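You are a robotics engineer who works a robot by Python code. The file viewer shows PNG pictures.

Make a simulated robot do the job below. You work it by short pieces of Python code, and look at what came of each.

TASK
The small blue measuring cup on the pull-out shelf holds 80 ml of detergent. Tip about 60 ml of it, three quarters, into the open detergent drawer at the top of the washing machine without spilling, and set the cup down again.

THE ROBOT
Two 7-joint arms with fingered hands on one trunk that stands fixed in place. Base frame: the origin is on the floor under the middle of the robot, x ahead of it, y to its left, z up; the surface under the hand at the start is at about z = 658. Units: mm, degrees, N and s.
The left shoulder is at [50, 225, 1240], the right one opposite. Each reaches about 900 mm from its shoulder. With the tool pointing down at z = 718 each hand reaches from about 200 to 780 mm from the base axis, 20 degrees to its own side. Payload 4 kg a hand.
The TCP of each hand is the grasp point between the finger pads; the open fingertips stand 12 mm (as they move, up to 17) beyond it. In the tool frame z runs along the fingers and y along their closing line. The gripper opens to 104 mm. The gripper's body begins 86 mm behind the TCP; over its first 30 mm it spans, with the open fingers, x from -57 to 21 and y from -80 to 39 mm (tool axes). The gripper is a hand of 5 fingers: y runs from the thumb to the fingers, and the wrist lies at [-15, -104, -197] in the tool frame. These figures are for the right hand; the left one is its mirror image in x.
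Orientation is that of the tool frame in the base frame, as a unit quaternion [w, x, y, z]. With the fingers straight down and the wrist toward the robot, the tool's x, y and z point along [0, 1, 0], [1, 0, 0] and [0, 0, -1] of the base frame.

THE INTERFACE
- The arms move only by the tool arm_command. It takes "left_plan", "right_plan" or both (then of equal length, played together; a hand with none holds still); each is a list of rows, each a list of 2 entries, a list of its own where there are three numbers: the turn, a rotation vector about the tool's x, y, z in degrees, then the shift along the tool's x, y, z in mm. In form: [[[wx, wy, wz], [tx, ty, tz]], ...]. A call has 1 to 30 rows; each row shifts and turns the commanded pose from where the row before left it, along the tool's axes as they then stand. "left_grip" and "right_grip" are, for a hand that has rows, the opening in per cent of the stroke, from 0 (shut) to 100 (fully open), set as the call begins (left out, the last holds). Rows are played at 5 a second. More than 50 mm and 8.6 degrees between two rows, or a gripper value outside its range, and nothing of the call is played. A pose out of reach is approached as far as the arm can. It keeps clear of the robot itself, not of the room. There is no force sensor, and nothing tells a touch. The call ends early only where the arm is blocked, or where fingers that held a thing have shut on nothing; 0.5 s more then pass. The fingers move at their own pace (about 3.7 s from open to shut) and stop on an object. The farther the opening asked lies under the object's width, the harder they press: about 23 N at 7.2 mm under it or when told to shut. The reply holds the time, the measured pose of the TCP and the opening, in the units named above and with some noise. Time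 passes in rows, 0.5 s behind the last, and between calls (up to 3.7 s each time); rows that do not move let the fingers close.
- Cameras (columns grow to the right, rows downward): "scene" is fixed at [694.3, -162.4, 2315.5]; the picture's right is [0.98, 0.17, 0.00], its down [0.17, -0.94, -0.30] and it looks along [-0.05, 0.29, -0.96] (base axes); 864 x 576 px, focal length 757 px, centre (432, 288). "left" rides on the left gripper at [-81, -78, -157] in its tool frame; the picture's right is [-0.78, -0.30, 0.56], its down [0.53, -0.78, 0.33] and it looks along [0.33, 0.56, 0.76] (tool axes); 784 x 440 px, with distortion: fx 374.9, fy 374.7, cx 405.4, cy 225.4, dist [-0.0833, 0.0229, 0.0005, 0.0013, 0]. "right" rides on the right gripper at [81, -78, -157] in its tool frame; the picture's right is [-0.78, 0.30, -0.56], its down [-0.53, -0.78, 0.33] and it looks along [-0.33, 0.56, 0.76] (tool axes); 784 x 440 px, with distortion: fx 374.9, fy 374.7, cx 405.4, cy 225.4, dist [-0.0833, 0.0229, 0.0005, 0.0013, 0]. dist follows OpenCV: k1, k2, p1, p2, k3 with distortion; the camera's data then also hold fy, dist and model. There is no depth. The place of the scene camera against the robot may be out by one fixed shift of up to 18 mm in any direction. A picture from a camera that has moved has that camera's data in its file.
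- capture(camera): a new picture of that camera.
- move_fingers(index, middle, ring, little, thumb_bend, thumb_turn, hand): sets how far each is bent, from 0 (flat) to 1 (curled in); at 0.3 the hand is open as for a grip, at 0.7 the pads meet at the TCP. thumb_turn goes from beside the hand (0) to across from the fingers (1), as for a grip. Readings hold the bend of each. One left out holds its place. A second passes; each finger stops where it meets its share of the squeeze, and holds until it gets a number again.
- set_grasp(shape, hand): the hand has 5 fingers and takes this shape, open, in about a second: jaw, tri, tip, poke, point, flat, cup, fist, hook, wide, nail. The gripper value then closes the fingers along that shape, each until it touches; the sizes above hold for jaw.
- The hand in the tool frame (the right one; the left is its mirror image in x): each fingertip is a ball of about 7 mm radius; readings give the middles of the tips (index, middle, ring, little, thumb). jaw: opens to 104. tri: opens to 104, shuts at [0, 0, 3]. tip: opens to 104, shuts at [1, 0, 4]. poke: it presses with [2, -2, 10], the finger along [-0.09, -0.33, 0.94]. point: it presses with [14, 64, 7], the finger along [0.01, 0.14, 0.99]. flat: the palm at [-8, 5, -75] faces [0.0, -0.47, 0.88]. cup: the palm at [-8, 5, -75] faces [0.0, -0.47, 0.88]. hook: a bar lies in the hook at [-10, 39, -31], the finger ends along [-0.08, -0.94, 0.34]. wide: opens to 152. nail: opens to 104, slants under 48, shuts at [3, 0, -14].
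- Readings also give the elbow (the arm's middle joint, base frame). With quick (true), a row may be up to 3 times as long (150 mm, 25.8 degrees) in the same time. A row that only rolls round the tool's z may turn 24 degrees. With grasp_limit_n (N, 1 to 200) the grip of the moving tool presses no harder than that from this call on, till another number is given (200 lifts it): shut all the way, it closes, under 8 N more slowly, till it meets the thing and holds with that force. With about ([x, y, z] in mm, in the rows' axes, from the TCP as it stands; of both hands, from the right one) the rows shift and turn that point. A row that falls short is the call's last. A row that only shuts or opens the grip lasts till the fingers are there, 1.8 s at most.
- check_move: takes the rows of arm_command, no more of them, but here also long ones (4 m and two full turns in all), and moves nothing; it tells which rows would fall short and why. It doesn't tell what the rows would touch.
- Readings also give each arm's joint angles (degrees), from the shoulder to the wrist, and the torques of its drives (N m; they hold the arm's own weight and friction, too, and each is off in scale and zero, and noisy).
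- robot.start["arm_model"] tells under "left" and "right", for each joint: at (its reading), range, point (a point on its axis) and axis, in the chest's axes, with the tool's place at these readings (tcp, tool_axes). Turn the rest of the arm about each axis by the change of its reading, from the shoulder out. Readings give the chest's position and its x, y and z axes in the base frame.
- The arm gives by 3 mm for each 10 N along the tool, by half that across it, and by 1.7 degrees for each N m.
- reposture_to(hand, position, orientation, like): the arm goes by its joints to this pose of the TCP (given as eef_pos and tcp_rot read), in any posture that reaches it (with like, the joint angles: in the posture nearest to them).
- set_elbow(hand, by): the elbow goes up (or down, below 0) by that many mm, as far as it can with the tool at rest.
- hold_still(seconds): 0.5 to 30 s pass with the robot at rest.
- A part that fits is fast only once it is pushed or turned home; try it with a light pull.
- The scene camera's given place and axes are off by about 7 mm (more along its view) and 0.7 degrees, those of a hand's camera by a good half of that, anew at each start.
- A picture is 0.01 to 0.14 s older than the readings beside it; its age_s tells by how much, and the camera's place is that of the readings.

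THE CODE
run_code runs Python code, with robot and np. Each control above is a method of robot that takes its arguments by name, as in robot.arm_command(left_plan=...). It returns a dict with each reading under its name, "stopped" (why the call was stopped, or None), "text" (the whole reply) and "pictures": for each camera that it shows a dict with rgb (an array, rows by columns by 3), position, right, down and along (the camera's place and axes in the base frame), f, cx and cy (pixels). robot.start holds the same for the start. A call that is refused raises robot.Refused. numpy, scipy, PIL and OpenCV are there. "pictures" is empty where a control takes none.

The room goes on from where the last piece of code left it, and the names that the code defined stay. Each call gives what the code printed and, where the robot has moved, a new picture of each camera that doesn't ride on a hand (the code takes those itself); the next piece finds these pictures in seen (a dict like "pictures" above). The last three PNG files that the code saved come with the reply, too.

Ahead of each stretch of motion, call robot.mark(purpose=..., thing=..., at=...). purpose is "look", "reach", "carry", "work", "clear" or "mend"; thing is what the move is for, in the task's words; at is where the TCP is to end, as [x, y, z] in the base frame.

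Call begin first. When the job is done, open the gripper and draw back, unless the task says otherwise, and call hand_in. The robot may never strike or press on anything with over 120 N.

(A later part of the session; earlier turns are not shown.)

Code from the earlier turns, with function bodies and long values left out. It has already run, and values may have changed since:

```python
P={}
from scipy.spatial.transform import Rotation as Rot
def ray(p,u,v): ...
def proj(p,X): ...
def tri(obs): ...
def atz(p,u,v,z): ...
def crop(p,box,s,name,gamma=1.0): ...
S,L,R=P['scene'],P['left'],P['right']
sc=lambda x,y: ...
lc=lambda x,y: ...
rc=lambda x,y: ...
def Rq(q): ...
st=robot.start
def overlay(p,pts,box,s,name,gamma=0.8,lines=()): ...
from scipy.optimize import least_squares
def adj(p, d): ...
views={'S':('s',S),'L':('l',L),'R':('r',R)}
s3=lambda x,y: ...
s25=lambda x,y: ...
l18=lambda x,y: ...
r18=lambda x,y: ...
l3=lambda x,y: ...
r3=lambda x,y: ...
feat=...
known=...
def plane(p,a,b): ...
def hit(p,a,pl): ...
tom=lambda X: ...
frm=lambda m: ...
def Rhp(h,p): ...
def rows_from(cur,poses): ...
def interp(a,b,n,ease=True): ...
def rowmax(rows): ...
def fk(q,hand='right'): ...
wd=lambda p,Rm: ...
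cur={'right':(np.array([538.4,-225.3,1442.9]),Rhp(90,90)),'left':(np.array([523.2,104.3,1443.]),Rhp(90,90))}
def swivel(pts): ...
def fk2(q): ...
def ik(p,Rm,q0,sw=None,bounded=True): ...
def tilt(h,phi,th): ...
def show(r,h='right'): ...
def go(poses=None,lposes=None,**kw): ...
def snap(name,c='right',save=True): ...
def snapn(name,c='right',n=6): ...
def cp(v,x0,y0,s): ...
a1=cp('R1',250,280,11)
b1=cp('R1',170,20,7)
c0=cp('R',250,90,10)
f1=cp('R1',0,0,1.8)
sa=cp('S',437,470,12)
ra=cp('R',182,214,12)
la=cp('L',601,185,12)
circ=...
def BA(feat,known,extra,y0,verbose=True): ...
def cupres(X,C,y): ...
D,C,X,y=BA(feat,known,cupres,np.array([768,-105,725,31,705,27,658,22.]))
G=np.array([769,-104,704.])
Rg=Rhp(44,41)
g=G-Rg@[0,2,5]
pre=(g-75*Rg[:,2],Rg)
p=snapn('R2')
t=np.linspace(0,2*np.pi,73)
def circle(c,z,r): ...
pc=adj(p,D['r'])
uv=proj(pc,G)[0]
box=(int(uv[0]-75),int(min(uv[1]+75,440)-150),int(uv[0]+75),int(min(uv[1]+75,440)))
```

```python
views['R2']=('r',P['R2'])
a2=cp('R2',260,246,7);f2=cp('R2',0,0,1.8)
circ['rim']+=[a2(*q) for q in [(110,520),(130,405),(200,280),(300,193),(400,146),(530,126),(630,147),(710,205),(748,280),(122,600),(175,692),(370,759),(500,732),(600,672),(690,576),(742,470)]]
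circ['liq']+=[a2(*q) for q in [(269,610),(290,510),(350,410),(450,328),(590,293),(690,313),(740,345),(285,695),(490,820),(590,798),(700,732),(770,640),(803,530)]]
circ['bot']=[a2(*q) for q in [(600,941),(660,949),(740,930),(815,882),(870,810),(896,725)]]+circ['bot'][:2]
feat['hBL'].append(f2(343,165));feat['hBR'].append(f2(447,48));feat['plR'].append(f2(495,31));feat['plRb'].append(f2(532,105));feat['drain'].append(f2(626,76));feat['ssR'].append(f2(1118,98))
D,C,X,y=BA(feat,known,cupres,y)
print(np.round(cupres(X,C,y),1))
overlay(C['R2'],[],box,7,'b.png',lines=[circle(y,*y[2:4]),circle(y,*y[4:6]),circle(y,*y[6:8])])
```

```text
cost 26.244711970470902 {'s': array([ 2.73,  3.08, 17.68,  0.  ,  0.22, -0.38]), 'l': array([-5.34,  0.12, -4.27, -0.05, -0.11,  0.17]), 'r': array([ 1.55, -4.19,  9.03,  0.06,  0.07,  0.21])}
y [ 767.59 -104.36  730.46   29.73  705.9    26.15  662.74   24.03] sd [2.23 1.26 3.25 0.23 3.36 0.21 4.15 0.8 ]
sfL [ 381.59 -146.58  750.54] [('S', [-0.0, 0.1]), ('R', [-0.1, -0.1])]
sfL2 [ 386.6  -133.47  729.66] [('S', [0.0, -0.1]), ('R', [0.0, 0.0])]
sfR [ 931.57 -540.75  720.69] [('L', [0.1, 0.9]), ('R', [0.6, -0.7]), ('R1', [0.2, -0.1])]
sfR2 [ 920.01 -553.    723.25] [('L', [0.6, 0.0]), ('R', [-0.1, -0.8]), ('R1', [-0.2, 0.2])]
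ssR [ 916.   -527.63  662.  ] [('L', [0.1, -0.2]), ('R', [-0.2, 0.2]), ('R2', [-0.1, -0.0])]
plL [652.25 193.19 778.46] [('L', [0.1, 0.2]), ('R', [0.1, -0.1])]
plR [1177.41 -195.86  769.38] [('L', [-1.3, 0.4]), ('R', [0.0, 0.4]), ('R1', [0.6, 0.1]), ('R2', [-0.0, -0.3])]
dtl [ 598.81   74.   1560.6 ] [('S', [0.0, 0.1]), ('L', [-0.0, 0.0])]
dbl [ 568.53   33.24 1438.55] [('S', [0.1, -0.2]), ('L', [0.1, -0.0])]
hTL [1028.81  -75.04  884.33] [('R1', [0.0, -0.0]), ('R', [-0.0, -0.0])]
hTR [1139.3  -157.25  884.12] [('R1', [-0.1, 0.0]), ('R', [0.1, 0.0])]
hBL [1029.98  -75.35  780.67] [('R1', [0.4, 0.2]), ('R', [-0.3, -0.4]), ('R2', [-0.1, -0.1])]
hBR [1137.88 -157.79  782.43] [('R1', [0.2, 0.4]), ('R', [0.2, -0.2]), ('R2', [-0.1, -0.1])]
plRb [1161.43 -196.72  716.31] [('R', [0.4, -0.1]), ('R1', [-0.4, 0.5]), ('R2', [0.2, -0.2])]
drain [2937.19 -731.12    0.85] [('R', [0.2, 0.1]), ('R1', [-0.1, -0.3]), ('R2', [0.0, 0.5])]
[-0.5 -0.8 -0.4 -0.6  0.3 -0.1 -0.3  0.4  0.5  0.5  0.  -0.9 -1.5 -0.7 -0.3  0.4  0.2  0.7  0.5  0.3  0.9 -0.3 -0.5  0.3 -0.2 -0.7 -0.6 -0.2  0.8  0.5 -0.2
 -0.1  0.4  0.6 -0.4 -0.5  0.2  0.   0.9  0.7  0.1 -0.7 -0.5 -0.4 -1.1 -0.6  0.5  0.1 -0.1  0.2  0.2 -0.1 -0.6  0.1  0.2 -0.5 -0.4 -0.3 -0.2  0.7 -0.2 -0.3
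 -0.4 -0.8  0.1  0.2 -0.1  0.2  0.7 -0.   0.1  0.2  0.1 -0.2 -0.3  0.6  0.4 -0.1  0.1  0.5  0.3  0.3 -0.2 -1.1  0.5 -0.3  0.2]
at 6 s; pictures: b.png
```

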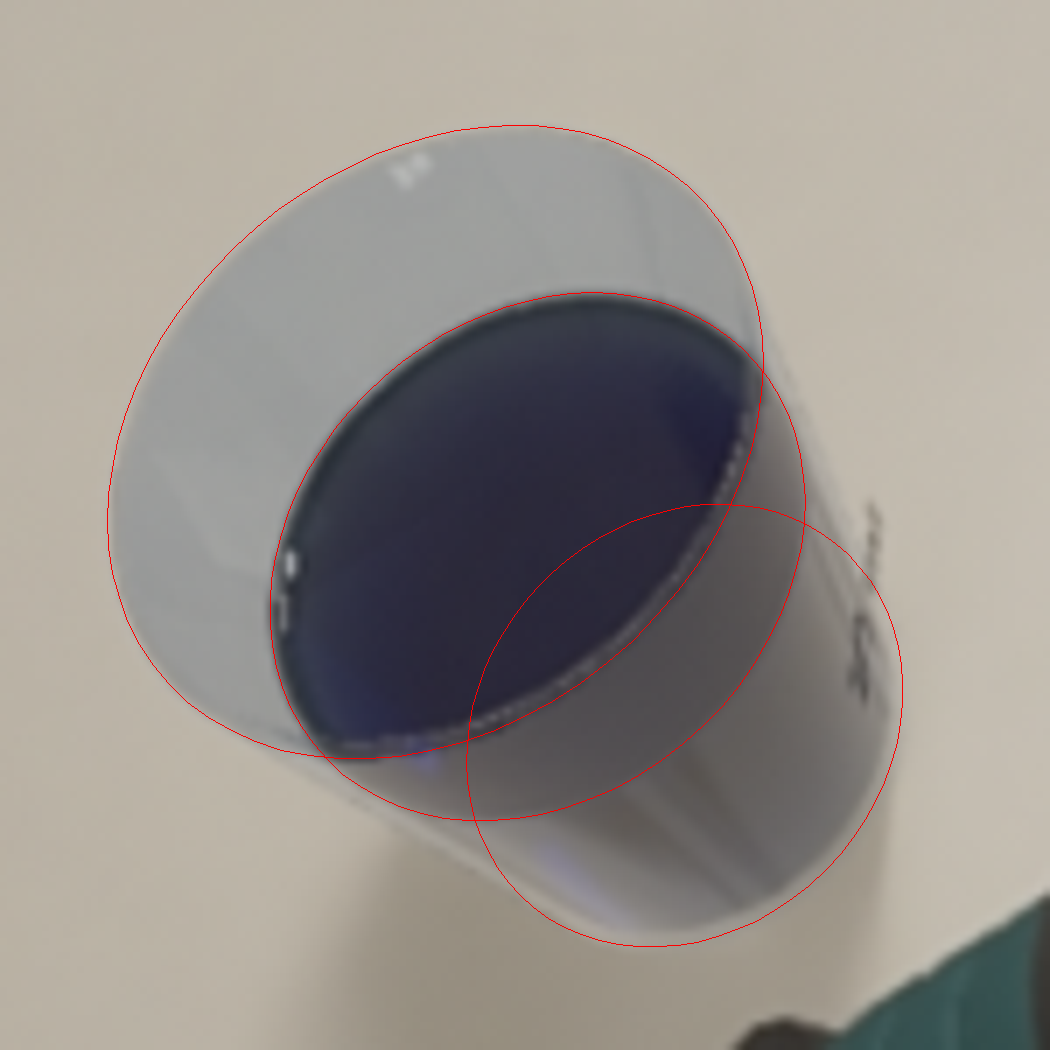

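```python
cur['right']=(cur['right'][0]+[-0.7,1.7,-0.3],cur['right'][1])
G=np.array([768.3,-104.3,707.]);g=G-Rg@[0,1,4]
poses=interp(cur['right'],(g,Rg),8)
ck=robot.check_move(right_plan=rows_from(cur['right'],poses))['text'];print(wd(g,Rg),ck)
if ck.startswith('every'):
    robot.mark(purpose='reach',thing='small blue measuring cup',at=g.round().tolist())
    r=go(poses,right_grip=85)
    print(r['right_fingertips'])
    p=snapn('R3');pc=adj(p,D['r'])
    overlay(pc,[],(280,160,560,440),4,'b.png',lines=[circle(y,*y[2:4]),circle(y,*y[4:6]),circle(y,*y[6:8])])
    crop(snapn('S3','scene'),(400,450,520,560),8,'a.png',0.8)
    crop(snapn('L3','left'),(580,160,700,280),8,'c.png',0.8)
```

```text
675.83835082952 every row is in reach
right fingertips at the last pose, as now bent (base frame): [[811.0, -144.0, 713.0], [804.0, -152.0, 699.0], [794.0, -162.0, 689.0], [775.0, -177.0, 690.0], [726.0, -63.0, 709.0]]
rowmax (np.float64(1.1355568145235781e-14), np.float64(12.246760262468104))
t 7.7 stopped None right pos [ 766.  -107.8  710.9] err [ 0.57 -2.12  1.28] roterr [-0.06  0.05 -0.01]
 q [48.8, 2.7, -70.9, 21.3, -27.9, -18.3, 160.3] elbow [320.0, -223.2, 1012.8] width 86.5
[[5.9, 50.4, 3.9], [-10.7, 50.5, 4.2], [-26.9, 52.4, 0.0], [-42.8, 51.8, -16.8], [0.3, -51.6, 3.3]]
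at 8 s; pictures: scene, b.png, a.png, c.png
```

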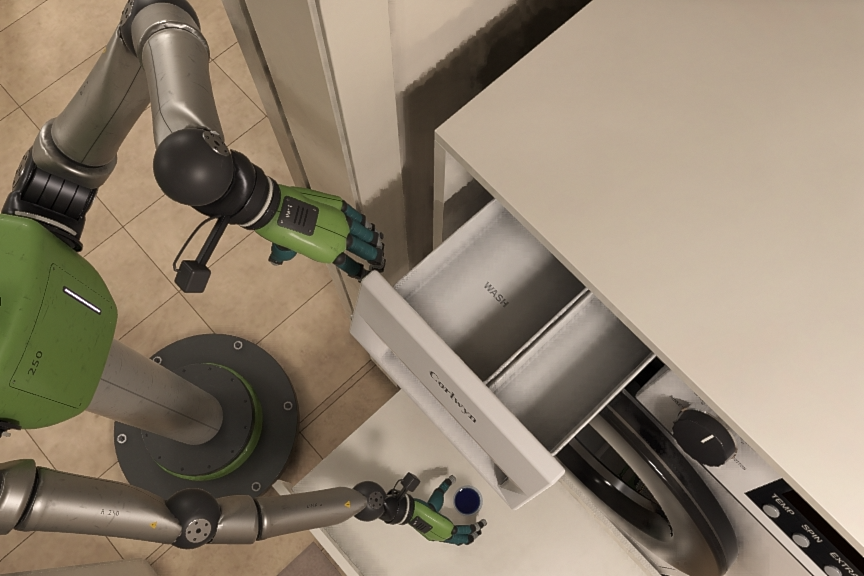

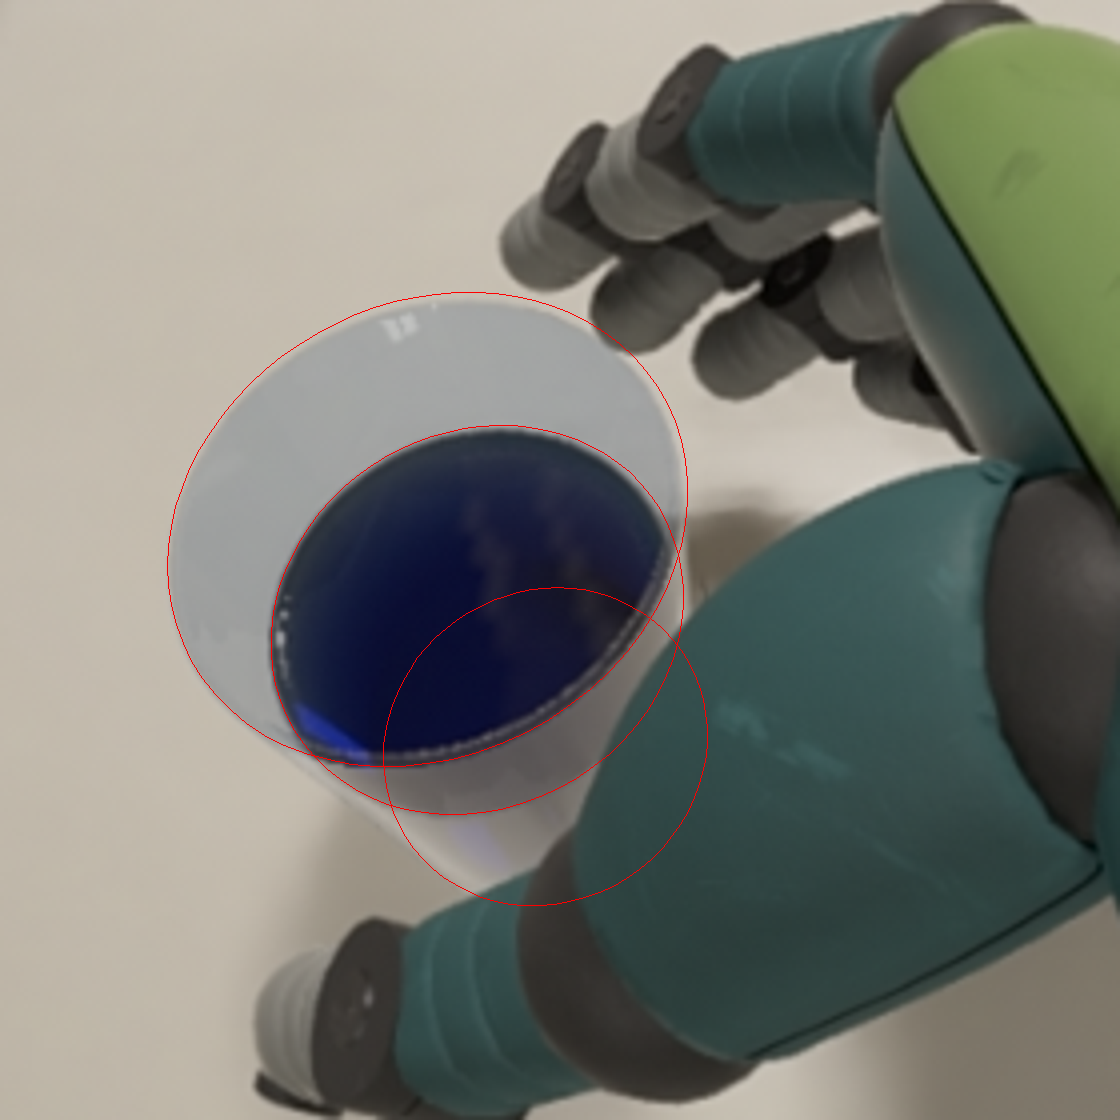

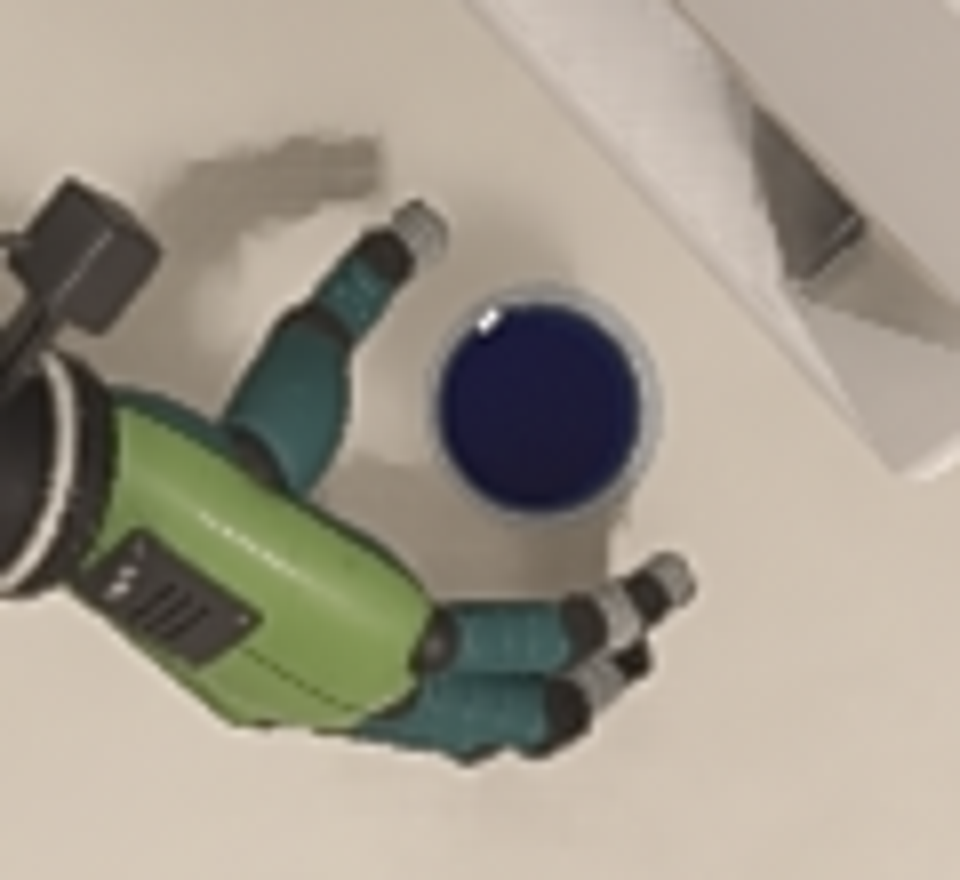

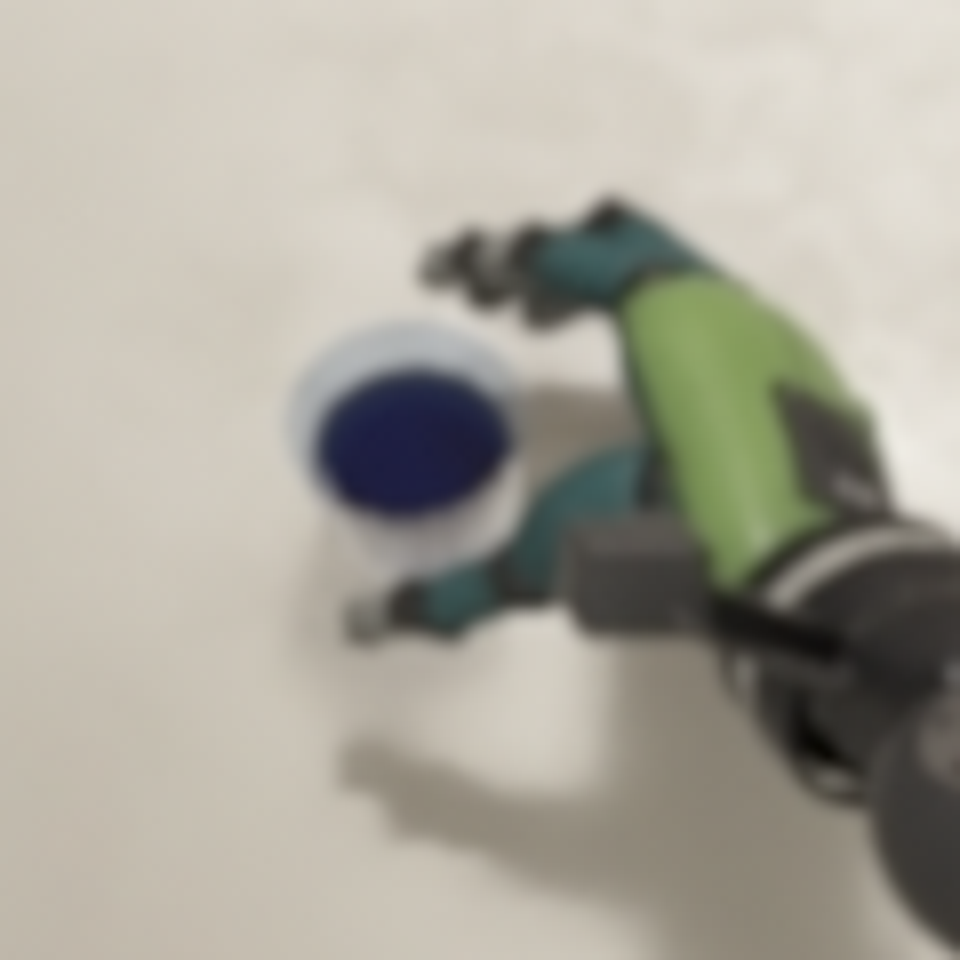

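```python
robot.mark(purpose='reach',thing='small blue measuring cup',at=g.round().tolist())
r=go([cur['right']]*3,right_grip=0,grasp_limit_n=7.5)
print(r['text'])
p=snapn('R4');pc=adj(p,D['r'])
overlay(pc,[],(280,160,560,440),4,'b.png',lines=[circle(y,*y[2:4]),circle(y,*y[4:6]),circle(y,*y[6:8])])
crop(snapn('S4','scene'),(400,450,520,560),8,'a.png',0.8)
crop(snapn('L4','left'),(580,160,700,280),8,'c.png',0.8)
```

```text
rowmax (np.float64(0.0), np.float64(0.0))
t 10.3 stopped None right pos [ 766.  -107.3  710.6] err [ 0.57 -1.62  0.98] roterr [-0.29  0.07  0.16]
 q [48.8, 2.6, -71.0, 21.1, -28.0, -18.3, 160.3] elbow [317.3, -221.2, 1011.8] width 49.7
time_s: 10.3
left_eef_pos: [522.9, 104.2, 1443.5]
left_tcp_rot: [0.0, 0.707, 0.707, 0.0]
left_gripper_width: 103.5
left_shape: jaw
left_bend: [0.3, 0.3, 0.3, 0.3, 0.3, 0.97]
left_fingertips: [[-6.2, 58.0, 1.8], [11.6, 59.2, 4.9], [27.9, 60.7, -0.1], [43.3, 56.3, -19.0], [-0.5, -58.8, 1.8]]
left_joint angles: [139.6, 26.6, -93.7, 77.8, -79.4, 94.3, -128.7]
left_joint torques: [14.87, -1.59, 5.51, -5.67, -0.86, 0.09, -0.04]
left_elbow: [260.9, 366.8, 1482.6]
right_eef_pos: [766.0, -107.3, 710.6]
right_tcp_rot: [-0.154, 0.844, 0.343, 0.383]
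right_gripper_width: 49.7
right_shape: jaw
right_bend: [0.51, 0.53, 0.56, 0.57, 0.52, 1.0]
right_fingertips: [[5.9, 31.3, 4.5], [-10.3, 29.0, 3.7], [-27.0, 24.4, -0.9], [-42.4, 27.5, -11.7], [0.6, -35.6, 3.1]]
right_joint angles: [48.8, 2.6, -71.0, 21.1, -28.0, -18.3, 160.3]
right_joint torques: [18.35, -0.88, 1.95, 3.74, -0.47, -0.06, 0.18]
right_elbow: [317.3, -221.2, 1011.8]
right joints allow a turn about the tool's z of: [30.0, 0.0]
chest position: [-0.7, -0.7, 1240.8]
chest axes: [[1.0, 0.0, 0.0], [0.0, 1.0, 0.0], [0.0, 0.0, 1.0]]
at 10 s; pictures: scene, b.png, a.png, c.png
```

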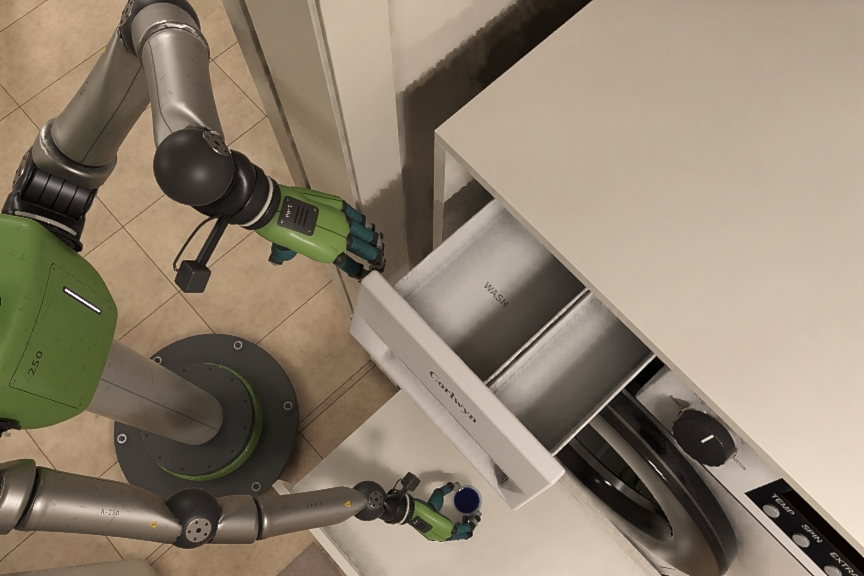

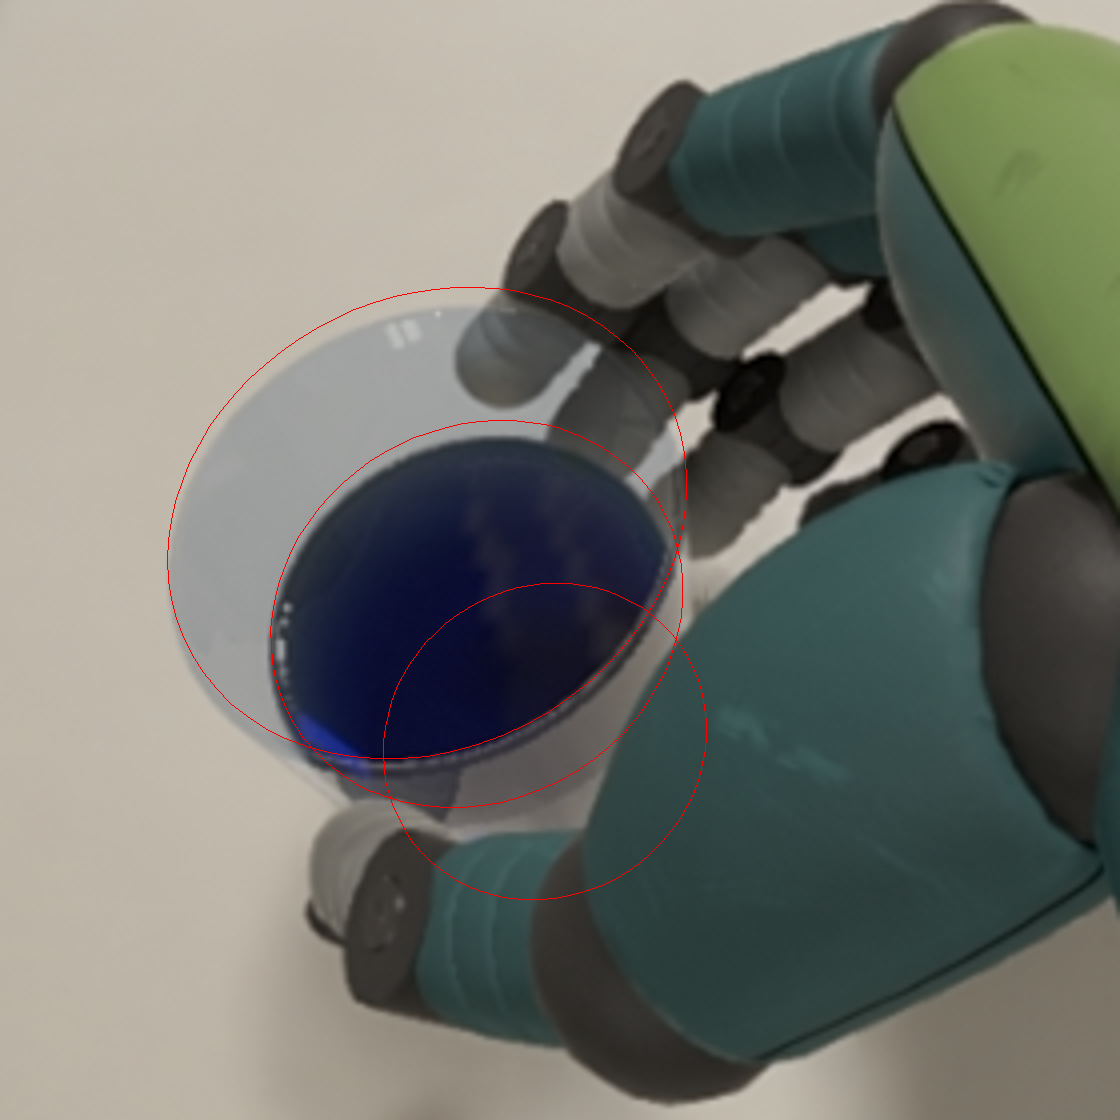

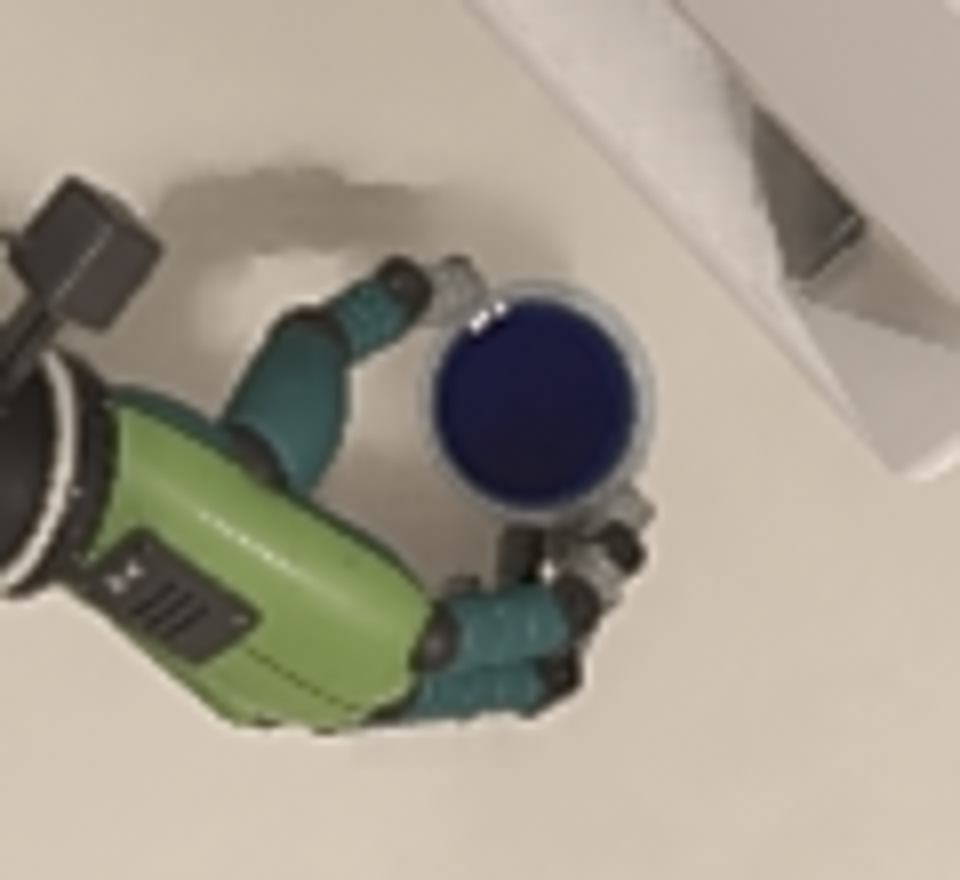

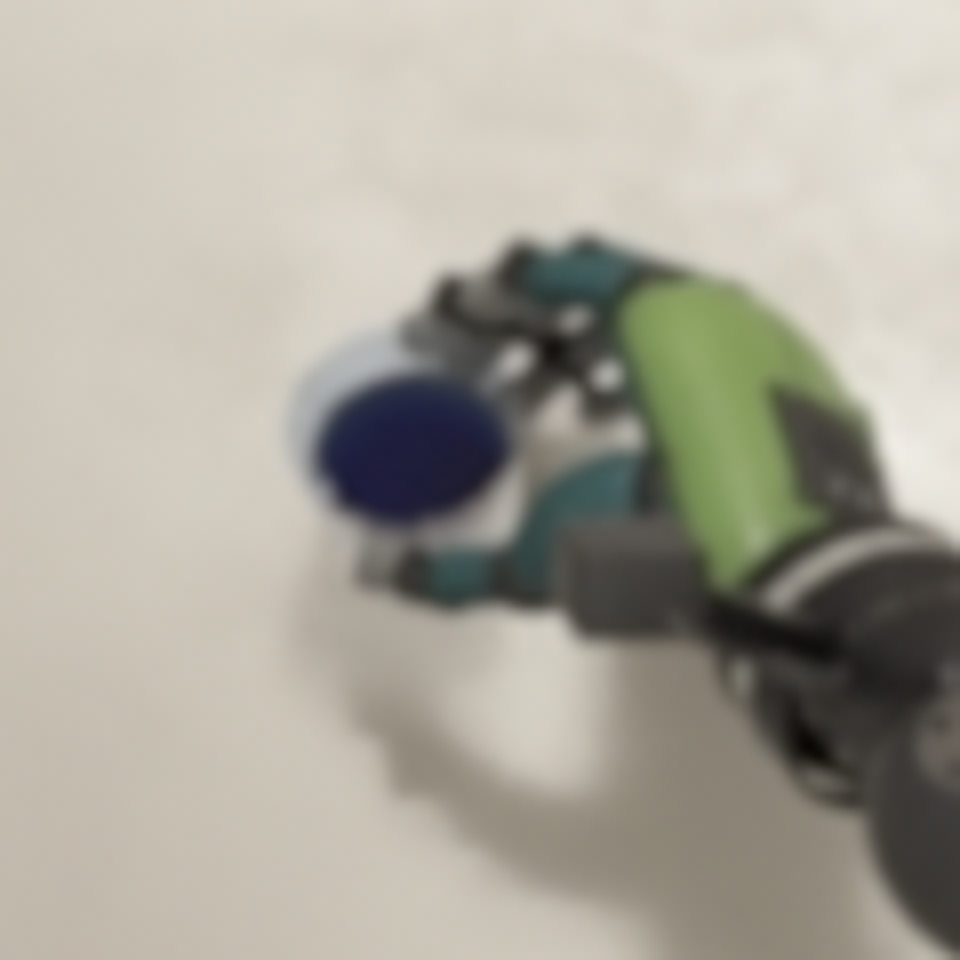

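```python
gpose=cur['right']
up1=(g+[-35,-8,110],Rg)
robot.mark(purpose='carry',thing='small blue measuring cup',at=[600,-90,1600])
mid=(g+[-2,0,20],Rg)
poses=[gpose,(g+[0,0,3],Rg),(g+[-0.5,0,10],Rg),(g+[-2,0,22],Rg),(g+[-6,-1,40],Rg),(g+[-13,-3,62],Rg),(g+[-22,-5,84],Rg),(g+[-30,-7,101],Rg),up1]
print(robot.check_move(right_plan=rows_from(cur['right'],poses))['text'])
r=go(poses,right_grip=0,grasp_limit_n=11)
print(r['right_fingertips'],r['right_bend'])
p=snapn('R5');pc=adj(p,D['r'])
crop(p,(280,160,560,440),4,'b.png',0.8)
crop(snapn('S5','scene'),(380,450,500,560),8,'a.png',0.8)
crop(snapn('L5','left'),(560,130,700,270),7,'c.png',0.8)
```

```text
every row is in reach
right fingertips at the last pose, as now bent (base frame): [[758.0, -132.0, 822.0], [748.0, -139.0, 809.0], [736.0, -145.0, 800.0], [723.0, -160.0, 796.0], [708.0, -87.0, 818.0]]
rowmax (np.float64(1.531174202209721e-14), np.float64(23.853720883753123))
t 12.5 stopped None right pos [ 732.1 -114.8  821.7] err [ 1.67 -1.12  2.08] roterr [-0.16  0.01 -0.05]
 q [49.2, 24.5, -72.5, 68.7, -2.7, -43.6, 138.8] elbow [299.3, -353.1, 1027.9] width 47.8
[[5.9, 31.3, 4.5], [-10.3, 29.0, 3.7], [-26.6, 23.9, 0.5], [-42.7, 26.5, -12.3], [-0.2, -35.1, 3.3]] [0.51, 0.53, 0.57, 0.57, 0.53, 1.0]
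at 13 s; pictures: scene, b.png, a.png, c.png
```

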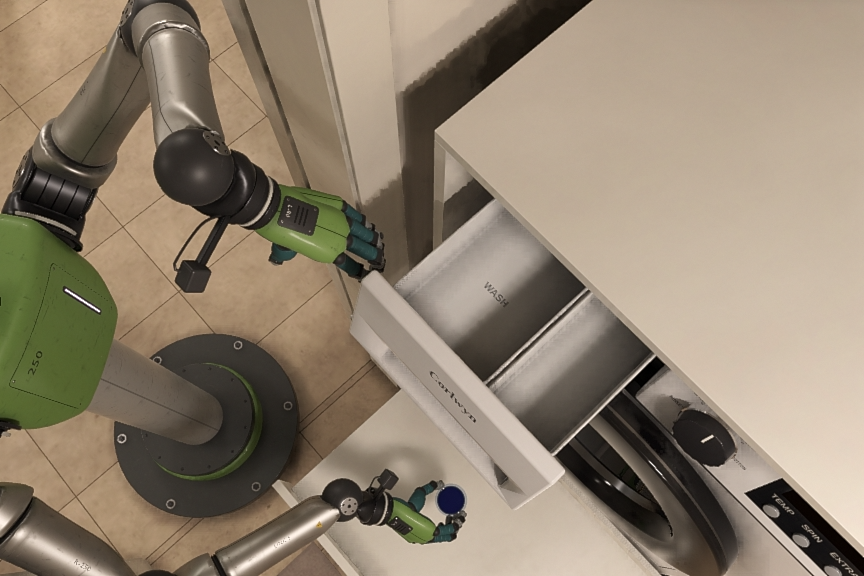

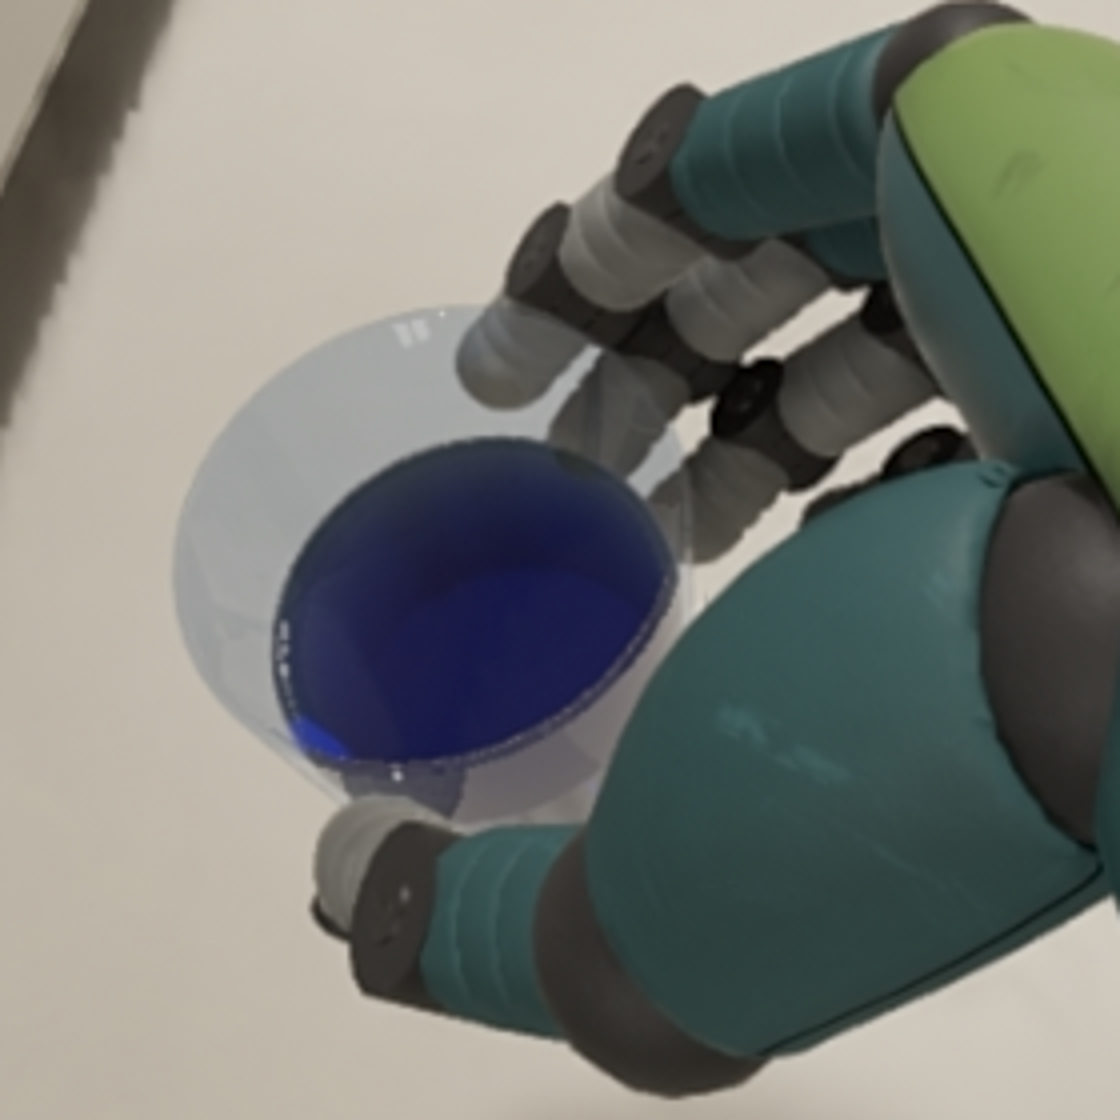

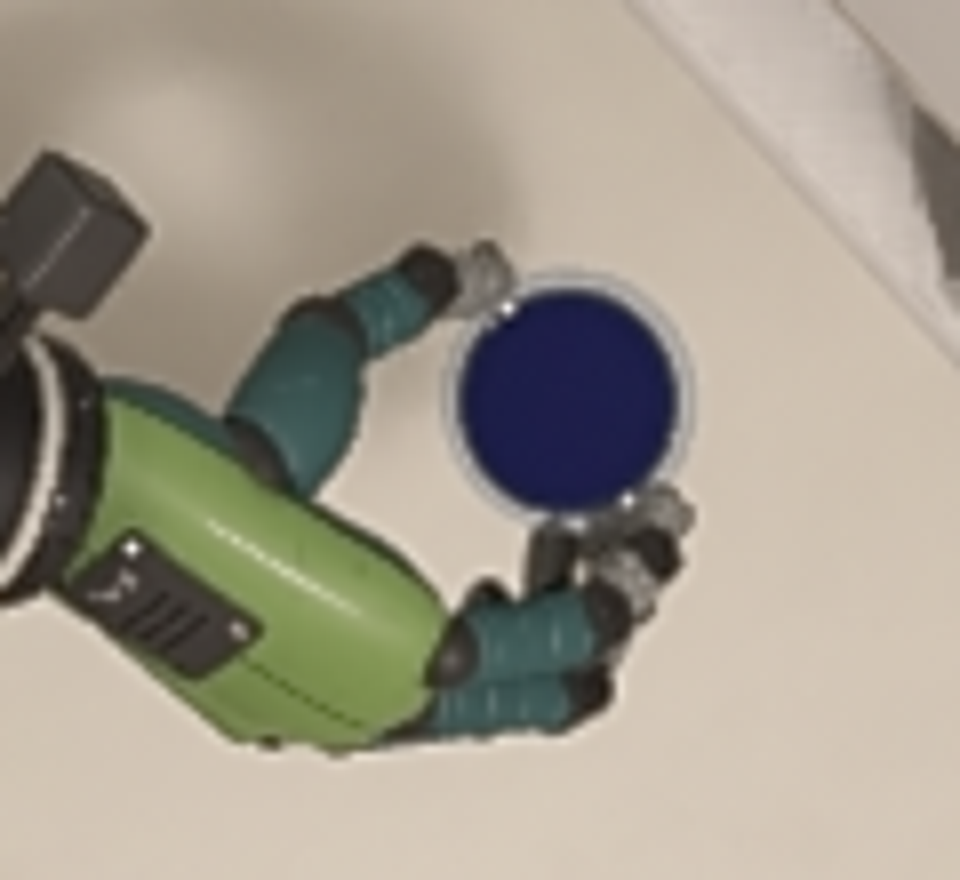

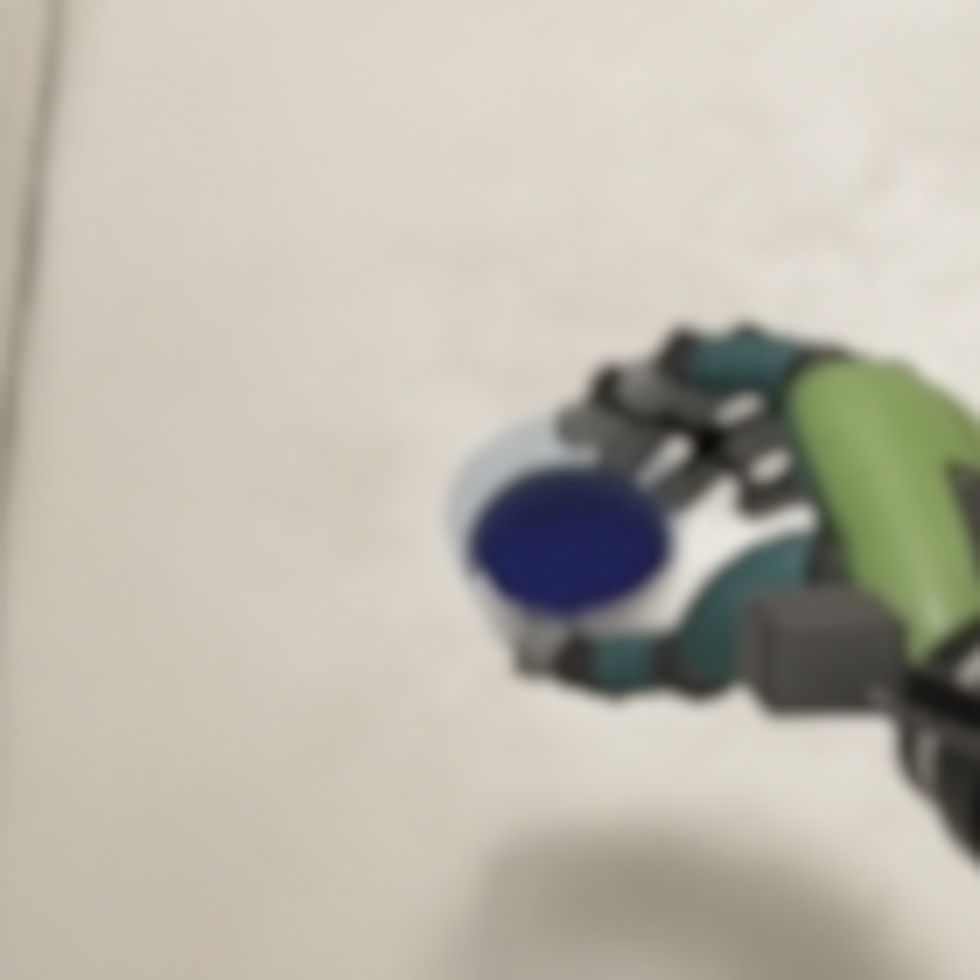

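```python
from scipy.ndimage import map_coordinates, gaussian_filter
from scipy.optimize import brentq
# right camera in the tool frame
R0=Rq(st['right_tcp_rot']);Rn=Rhp(90,90)
camt=dict(R);camt['position']=np.array([81.3,-78,-157.])
camt['right']=np.array([-0.7771,0.2955,-0.5557]);camt['down']=np.array([-0.5337,-0.7772,0.3332]);camt['along']=np.array([-0.3334,0.5555,0.7618])
camt=adj(camt,D['r'])
h4=lambda x,y:(280+x/4-.5,160+y/4-.5)
def basis(a):
    e1=np.cross([0,1,0],a);e1/=np.linalg.norm(e1);return e1,np.cross(a,e1)
a0=Rg.T@[0,0,1.]
RO=29.6;RI=28.3;HC=67.;RB=22.4;
def fitcup(rim,liq,up,lev=None):
    e1,e2=basis(a0)
    def un(x):
        a=a0+np.radians(x[3])*e1+np.radians(x[4])*e2;return x[:3],a/np.linalg.norm(a)
    def res(x):
        c,a=un(x);r=[]
        for q in rim: r.append(np.linalg.norm(hit(camt,h4(*q),(c,a))-c)-RO)
        for q in liq:
            Q=hit(camt,h4(*q),(c+up*x[5],up))-c;s=Q@a
            r.append(np.linalg.norm(Q-s*a)-(RI+s*(RI-RB)/HC))
        if lev is not None: r.append((x[5]-lev)*2)
        return np.array(r)
    s=least_squares(res,np.r_[a0*22+[0,-2,4],0,0,-24.5]);c,a=un(s.x)
    print('rim centre',c,'lean',s.x[3:5],'level',s.x[5].round(1),'rms',np.std(s.fun).round(2),'axis in base',Rg@a)
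    return c,a,s.x[5]
fitcup([(170,570),(190,475),(240,395),(320,333),(400,305),(470,298),(560,311),(650,378),(182,640),(225,706),(400,766),(500,743),(600,677),(660,595)],[(270,640),(290,557),(345,487),(420,442),(500,428),(580,443),(640,487),(668,535),(500,808),(550,790)],a0,-24.5)
ct,at,lv=fitcup([(172,570),(190,480),(240,400),(320,338),(400,310),(460,304),(185,645),(225,708),(400,771),(500,749),(600,686),(660,610),(690,490),(678,425)],[(272,645),(290,565),(345,495),(420,450),(500,435),(580,450),(640,492),(675,555),(500,816),(550,798)],a0,-24.5)
zz=(np.arange(400)+.5)/400*HC-HC
def vol(th,lev):
    # lev: height of the surface over the rim's middle
    th=np.radians(max(th,0.01));r=RI+zz*(RI-RB)/HC
    d=np.clip((zz*np.cos(th)-lev)/np.sin(th)/r,-1,1)
    return float(np.sum(r*r*(np.arccos(d)-d*np.sqrt(1-d*d)))*HC/400/1000)
print('start volume',vol(0,-24.5))
print([(th,round(vol(th,-RI*np.sin(np.radians(th))),1)) for th in (30,35,40,42,45,50,55,60,65,70,72,74,76,78,80)])
e1,e2=basis(at)
pp=dict(camt);pp['rgb']=P['R5']['rgb']
overlay(pp,[],(280,160,560,440),4,'b.png',lines=[ct+RO*(np.outer(np.cos(t),e1)+np.outer(np.sin(t),e2))])
```

```text
rim centre [ 16.57  -0.24 -11.15] lean [0.53 0.25] level -24.5 rms 0.16 axis in base [-0.   -0.01  1.  ]
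rim centre [ 16.08  -0.67 -11.51] lean [1.22 1.24] level -24.6 rms 0.2 axis in base [-0.   -0.03  1.  ]
start volume 78.90700723829647
[(30, 97.7), (35, 90.3), (40, 82.2), (42, 78.7), (45, 73.2), (50, 62.8), (55, 50.9), (60, 38.8), (65, 27.7), (70, 18.0), (72, 14.5), (74, 11.3), (76, 8.4), (78, 5.7), (80, 3.5)]
at 13 s; pictures: b.png
```

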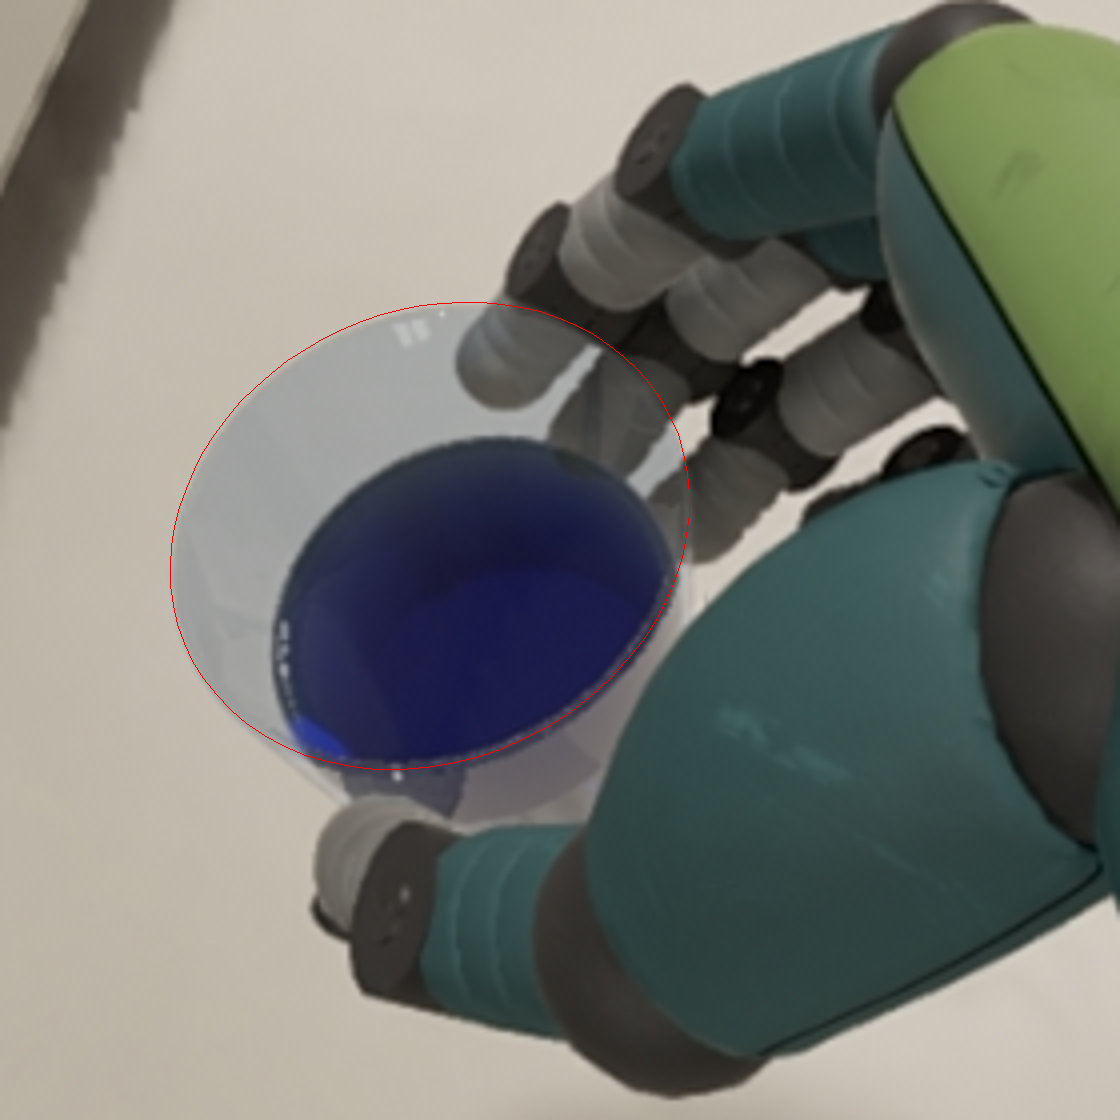

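```python
e1,e2=basis(a0);at=a0+np.radians(0.8)*e1+np.radians(1.05)*e2;at/=np.linalg.norm(at)
cct=ct-23*at
Rfix=Rot.from_rotvec(np.cross(at,a0)).as_matrix()
def cpose(m,h,phi,th):
    Rm=tilt(h,phi,th)@Rhp(h,41)@Rfix
    return frm(m)-Rm@cct,Rm
e1,e2=basis(at);tt=np.linspace(0,2*np.pi,24,endpoint=False);ring=np.outer(np.cos(tt),e1)+np.outer(np.sin(tt),e2)
parts={'cup':[(q,0.5) for s in np.linspace(0,1,8) for q in ct-70*s*at+(RO-6*s)*ring],
 'thumb':[([0,-35,3],9),([0,-44,-12],11),([0,-46,-32],11),([0,-46,-50],16),([0,-44,-70],20),([-3,-42,-95],22)],
 'fing':[(q,10) for q in [[6,31,4],[-10,29,4],[-27,24,0],[-43,26,-12],[8,45,-8],[-10,47,-8],[-28,44,-10],[-45,44,-22],[10,52,-28],[-10,56,-28],[-29,52,-30],[-47,46,-42]]],
 'palm':[([x,yy,z],16) for x in (8,-17,-42) for yy,z in [(28,-68),(5,-88),(-20,-108),(-42,-125)]],
 'flange':[([-15,-68,-149],40),([-15,-86,-173],42),([-15,-104,-197],44)],
 'cam':[([86,-86,-168],28),([50,-80,-165],10)]}
boxes={'panel':([0,-21,1437],[276,0,1561]),'handle':([0,-54,1437],[276,0,1490]),'panelmid':([0,-35,1437],[276,0,1525]),'tray':([15,0,1450],[260,200,1523]),'top':([-55,128,1595],[700,600,1630]),'side':([-55,125,0],[-28,600,1630]),'jamb':([-340,62,0],[-128,300,2300]),'door':([30,70,900],[570,200,1450])}
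def clear(pose,lshift=np.zeros(3)):
    p,Rm=pose;out=[]
    ls=[(np.array(q)+lshift,rr) for q,rr in [([419,119,1640],44),([435,14,1612],28),([455,119,1592],42),([500,110,1550],30),([545,105,1510],25),([580,100,1450],12)]]
    for n,sp in parts.items():
        Q=np.array([q for q,_ in sp])@Rm.T+p;rr=np.array([x for _,x in sp]);Qm=tom(Q)
        for b,(lo,hi) in boxes.items():
            d=np.linalg.norm(np.maximum(np.maximum(np.array(lo)-Qm,Qm-np.array(hi)),0),axis=1)-rr
            out.append((int(d.min()),n,b))
        out.append((int(min((np.linalg.norm(Q-q,axis=1)-rr-x).min() for q,x in ls)),n,'left'))
    return sorted(out)[:4]
def lip(pose):
    p,Rm=pose;a=Rm@at;d=np.array([0,0,-1.])+a*a[2];d/=np.linalg.norm(d)
    return p+Rm@ct+RO*d
for m,phi,th in [((170,-135,1150),100,0.1),((120,-125,1450),100,0.1),((95,-85,1600),100,0.1),((85,-60,1622),100,5),((80,-30,1628),100,15),((80,-10,1630),100,20),((85,15,1628),100,22),((95,35,1620),90,27),((110,46,1602),75,33),((120,48,1588),62,38),((120,48,1586),60,42),((120,50,1586),58,55),((120,50,1590),58,70)]:
    hs=np.arange(40,75);h=hs[np.argmin([wd(*cpose(m,h,phi,th)) for h in hs])]
    ps=cpose(m,h,phi,th)
    print(m,phi,th,'h',h,'wd',round(wd(*ps)),'lip',tom(lip(ps)).round(),clear(ps))
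```

```text
(170, -135, 1150) 100 0.1 h 42 wd 421 lip [ 140. -135. 1173.] [(144, 'cam', 'handle'), (159, 'cam', 'panelmid'), (170, 'cam', 'panel'), (174, 'cup', 'door')]
(120, -125, 1450) 100 0.1 h 46 wd 514 lip [  90. -127. 1473.] [(41, 'cup', 'handle'), (57, 'thumb', 'handle'), (60, 'cup', 'panelmid'), (60, 'fing', 'handle')]
(95, -85, 1600) 100 0.1 h 51 wd 632 lip [  66.  -89. 1623.] [(37, 'cup', 'panelmid'), (39, 'cup', 'panel'), (62, 'cup', 'handle'), (65, 'fing', 'panel')]
(85, -60, 1622) 100 5 h 55 wd 645 lip [  54.  -67. 1642.] [(20, 'cup', 'panel'), (49, 'cup', 'panelmid'), (62, 'cup', 'tray'), (62, 'fing', 'panel')]
(80, -30, 1628) 100 15 h 60 wd 636 lip [  47.  -40. 1643.] [(15, 'cup', 'panel'), (51, 'cup', 'panelmid'), (51, 'fing', 'panel'), (51, 'thumb', 'panel')]
(80, -10, 1630) 100 20 h 62 wd 636 lip [  46.  -22. 1641.] [(16, 'cup', 'panel'), (45, 'flange', 'left'), (49, 'thumb', 'panel'), (51, 'fing', 'panel')]
(85, 15, 1628) 100 22 h 63 wd 646 lip [  51.    3. 1638.] [(15, 'cup', 'panel'), (36, 'flange', 'left'), (45, 'fing', 'panel'), (47, 'thumb', 'panel')]
(95, 35, 1620) 90 27 h 66 wd 654 lip [  59.   27. 1627.] [(20, 'cup', 'panel'), (33, 'flange', 'left'), (39, 'thumb', 'panel'), (43, 'cup', 'tray')]
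(110, 46, 1602) 75 33 h 70 wd 662 lip [  73.   45. 1605.] [(22, 'cup', 'panel'), (25, 'thumb', 'panel'), (26, 'cup', 'tray'), (36, 'fing', 'panel')]
(120, 48, 1588) 62 38 h 74 wd 673 lip [  83.   53. 1588.] [(12, 'cup', 'tray'), (15, 'thumb', 'panel'), (20, 'cup', 'panel'), (30, 'cup', 'panelmid')]
(120, 48, 1586) 60 42 h 74 wd 670 lip [  83.   54. 1583.] [(11, 'cup', 'tray'), (13, 'thumb', 'panel'), (19, 'cup', 'panel'), (29, 'cup', 'panelmid')]
(120, 50, 1586) 58 55 h 74 wd 658 lip [  85.   57. 1575.] [(10, 'thumb', 'panel'), (16, 'cup', 'tray'), (18, 'cup', 'panel'), (20, 'flange', 'left')]
(120, 50, 1590) 58 70 h 74 wd 640 lip [  89.   56. 1570.] [(2, 'flange', 'left'), (6, 'cam', 'left'), (6, 'thumb', 'panel'), (20, 'cup', 'panel')]
at 13 s; pictures: none, as the robot has not moved
```

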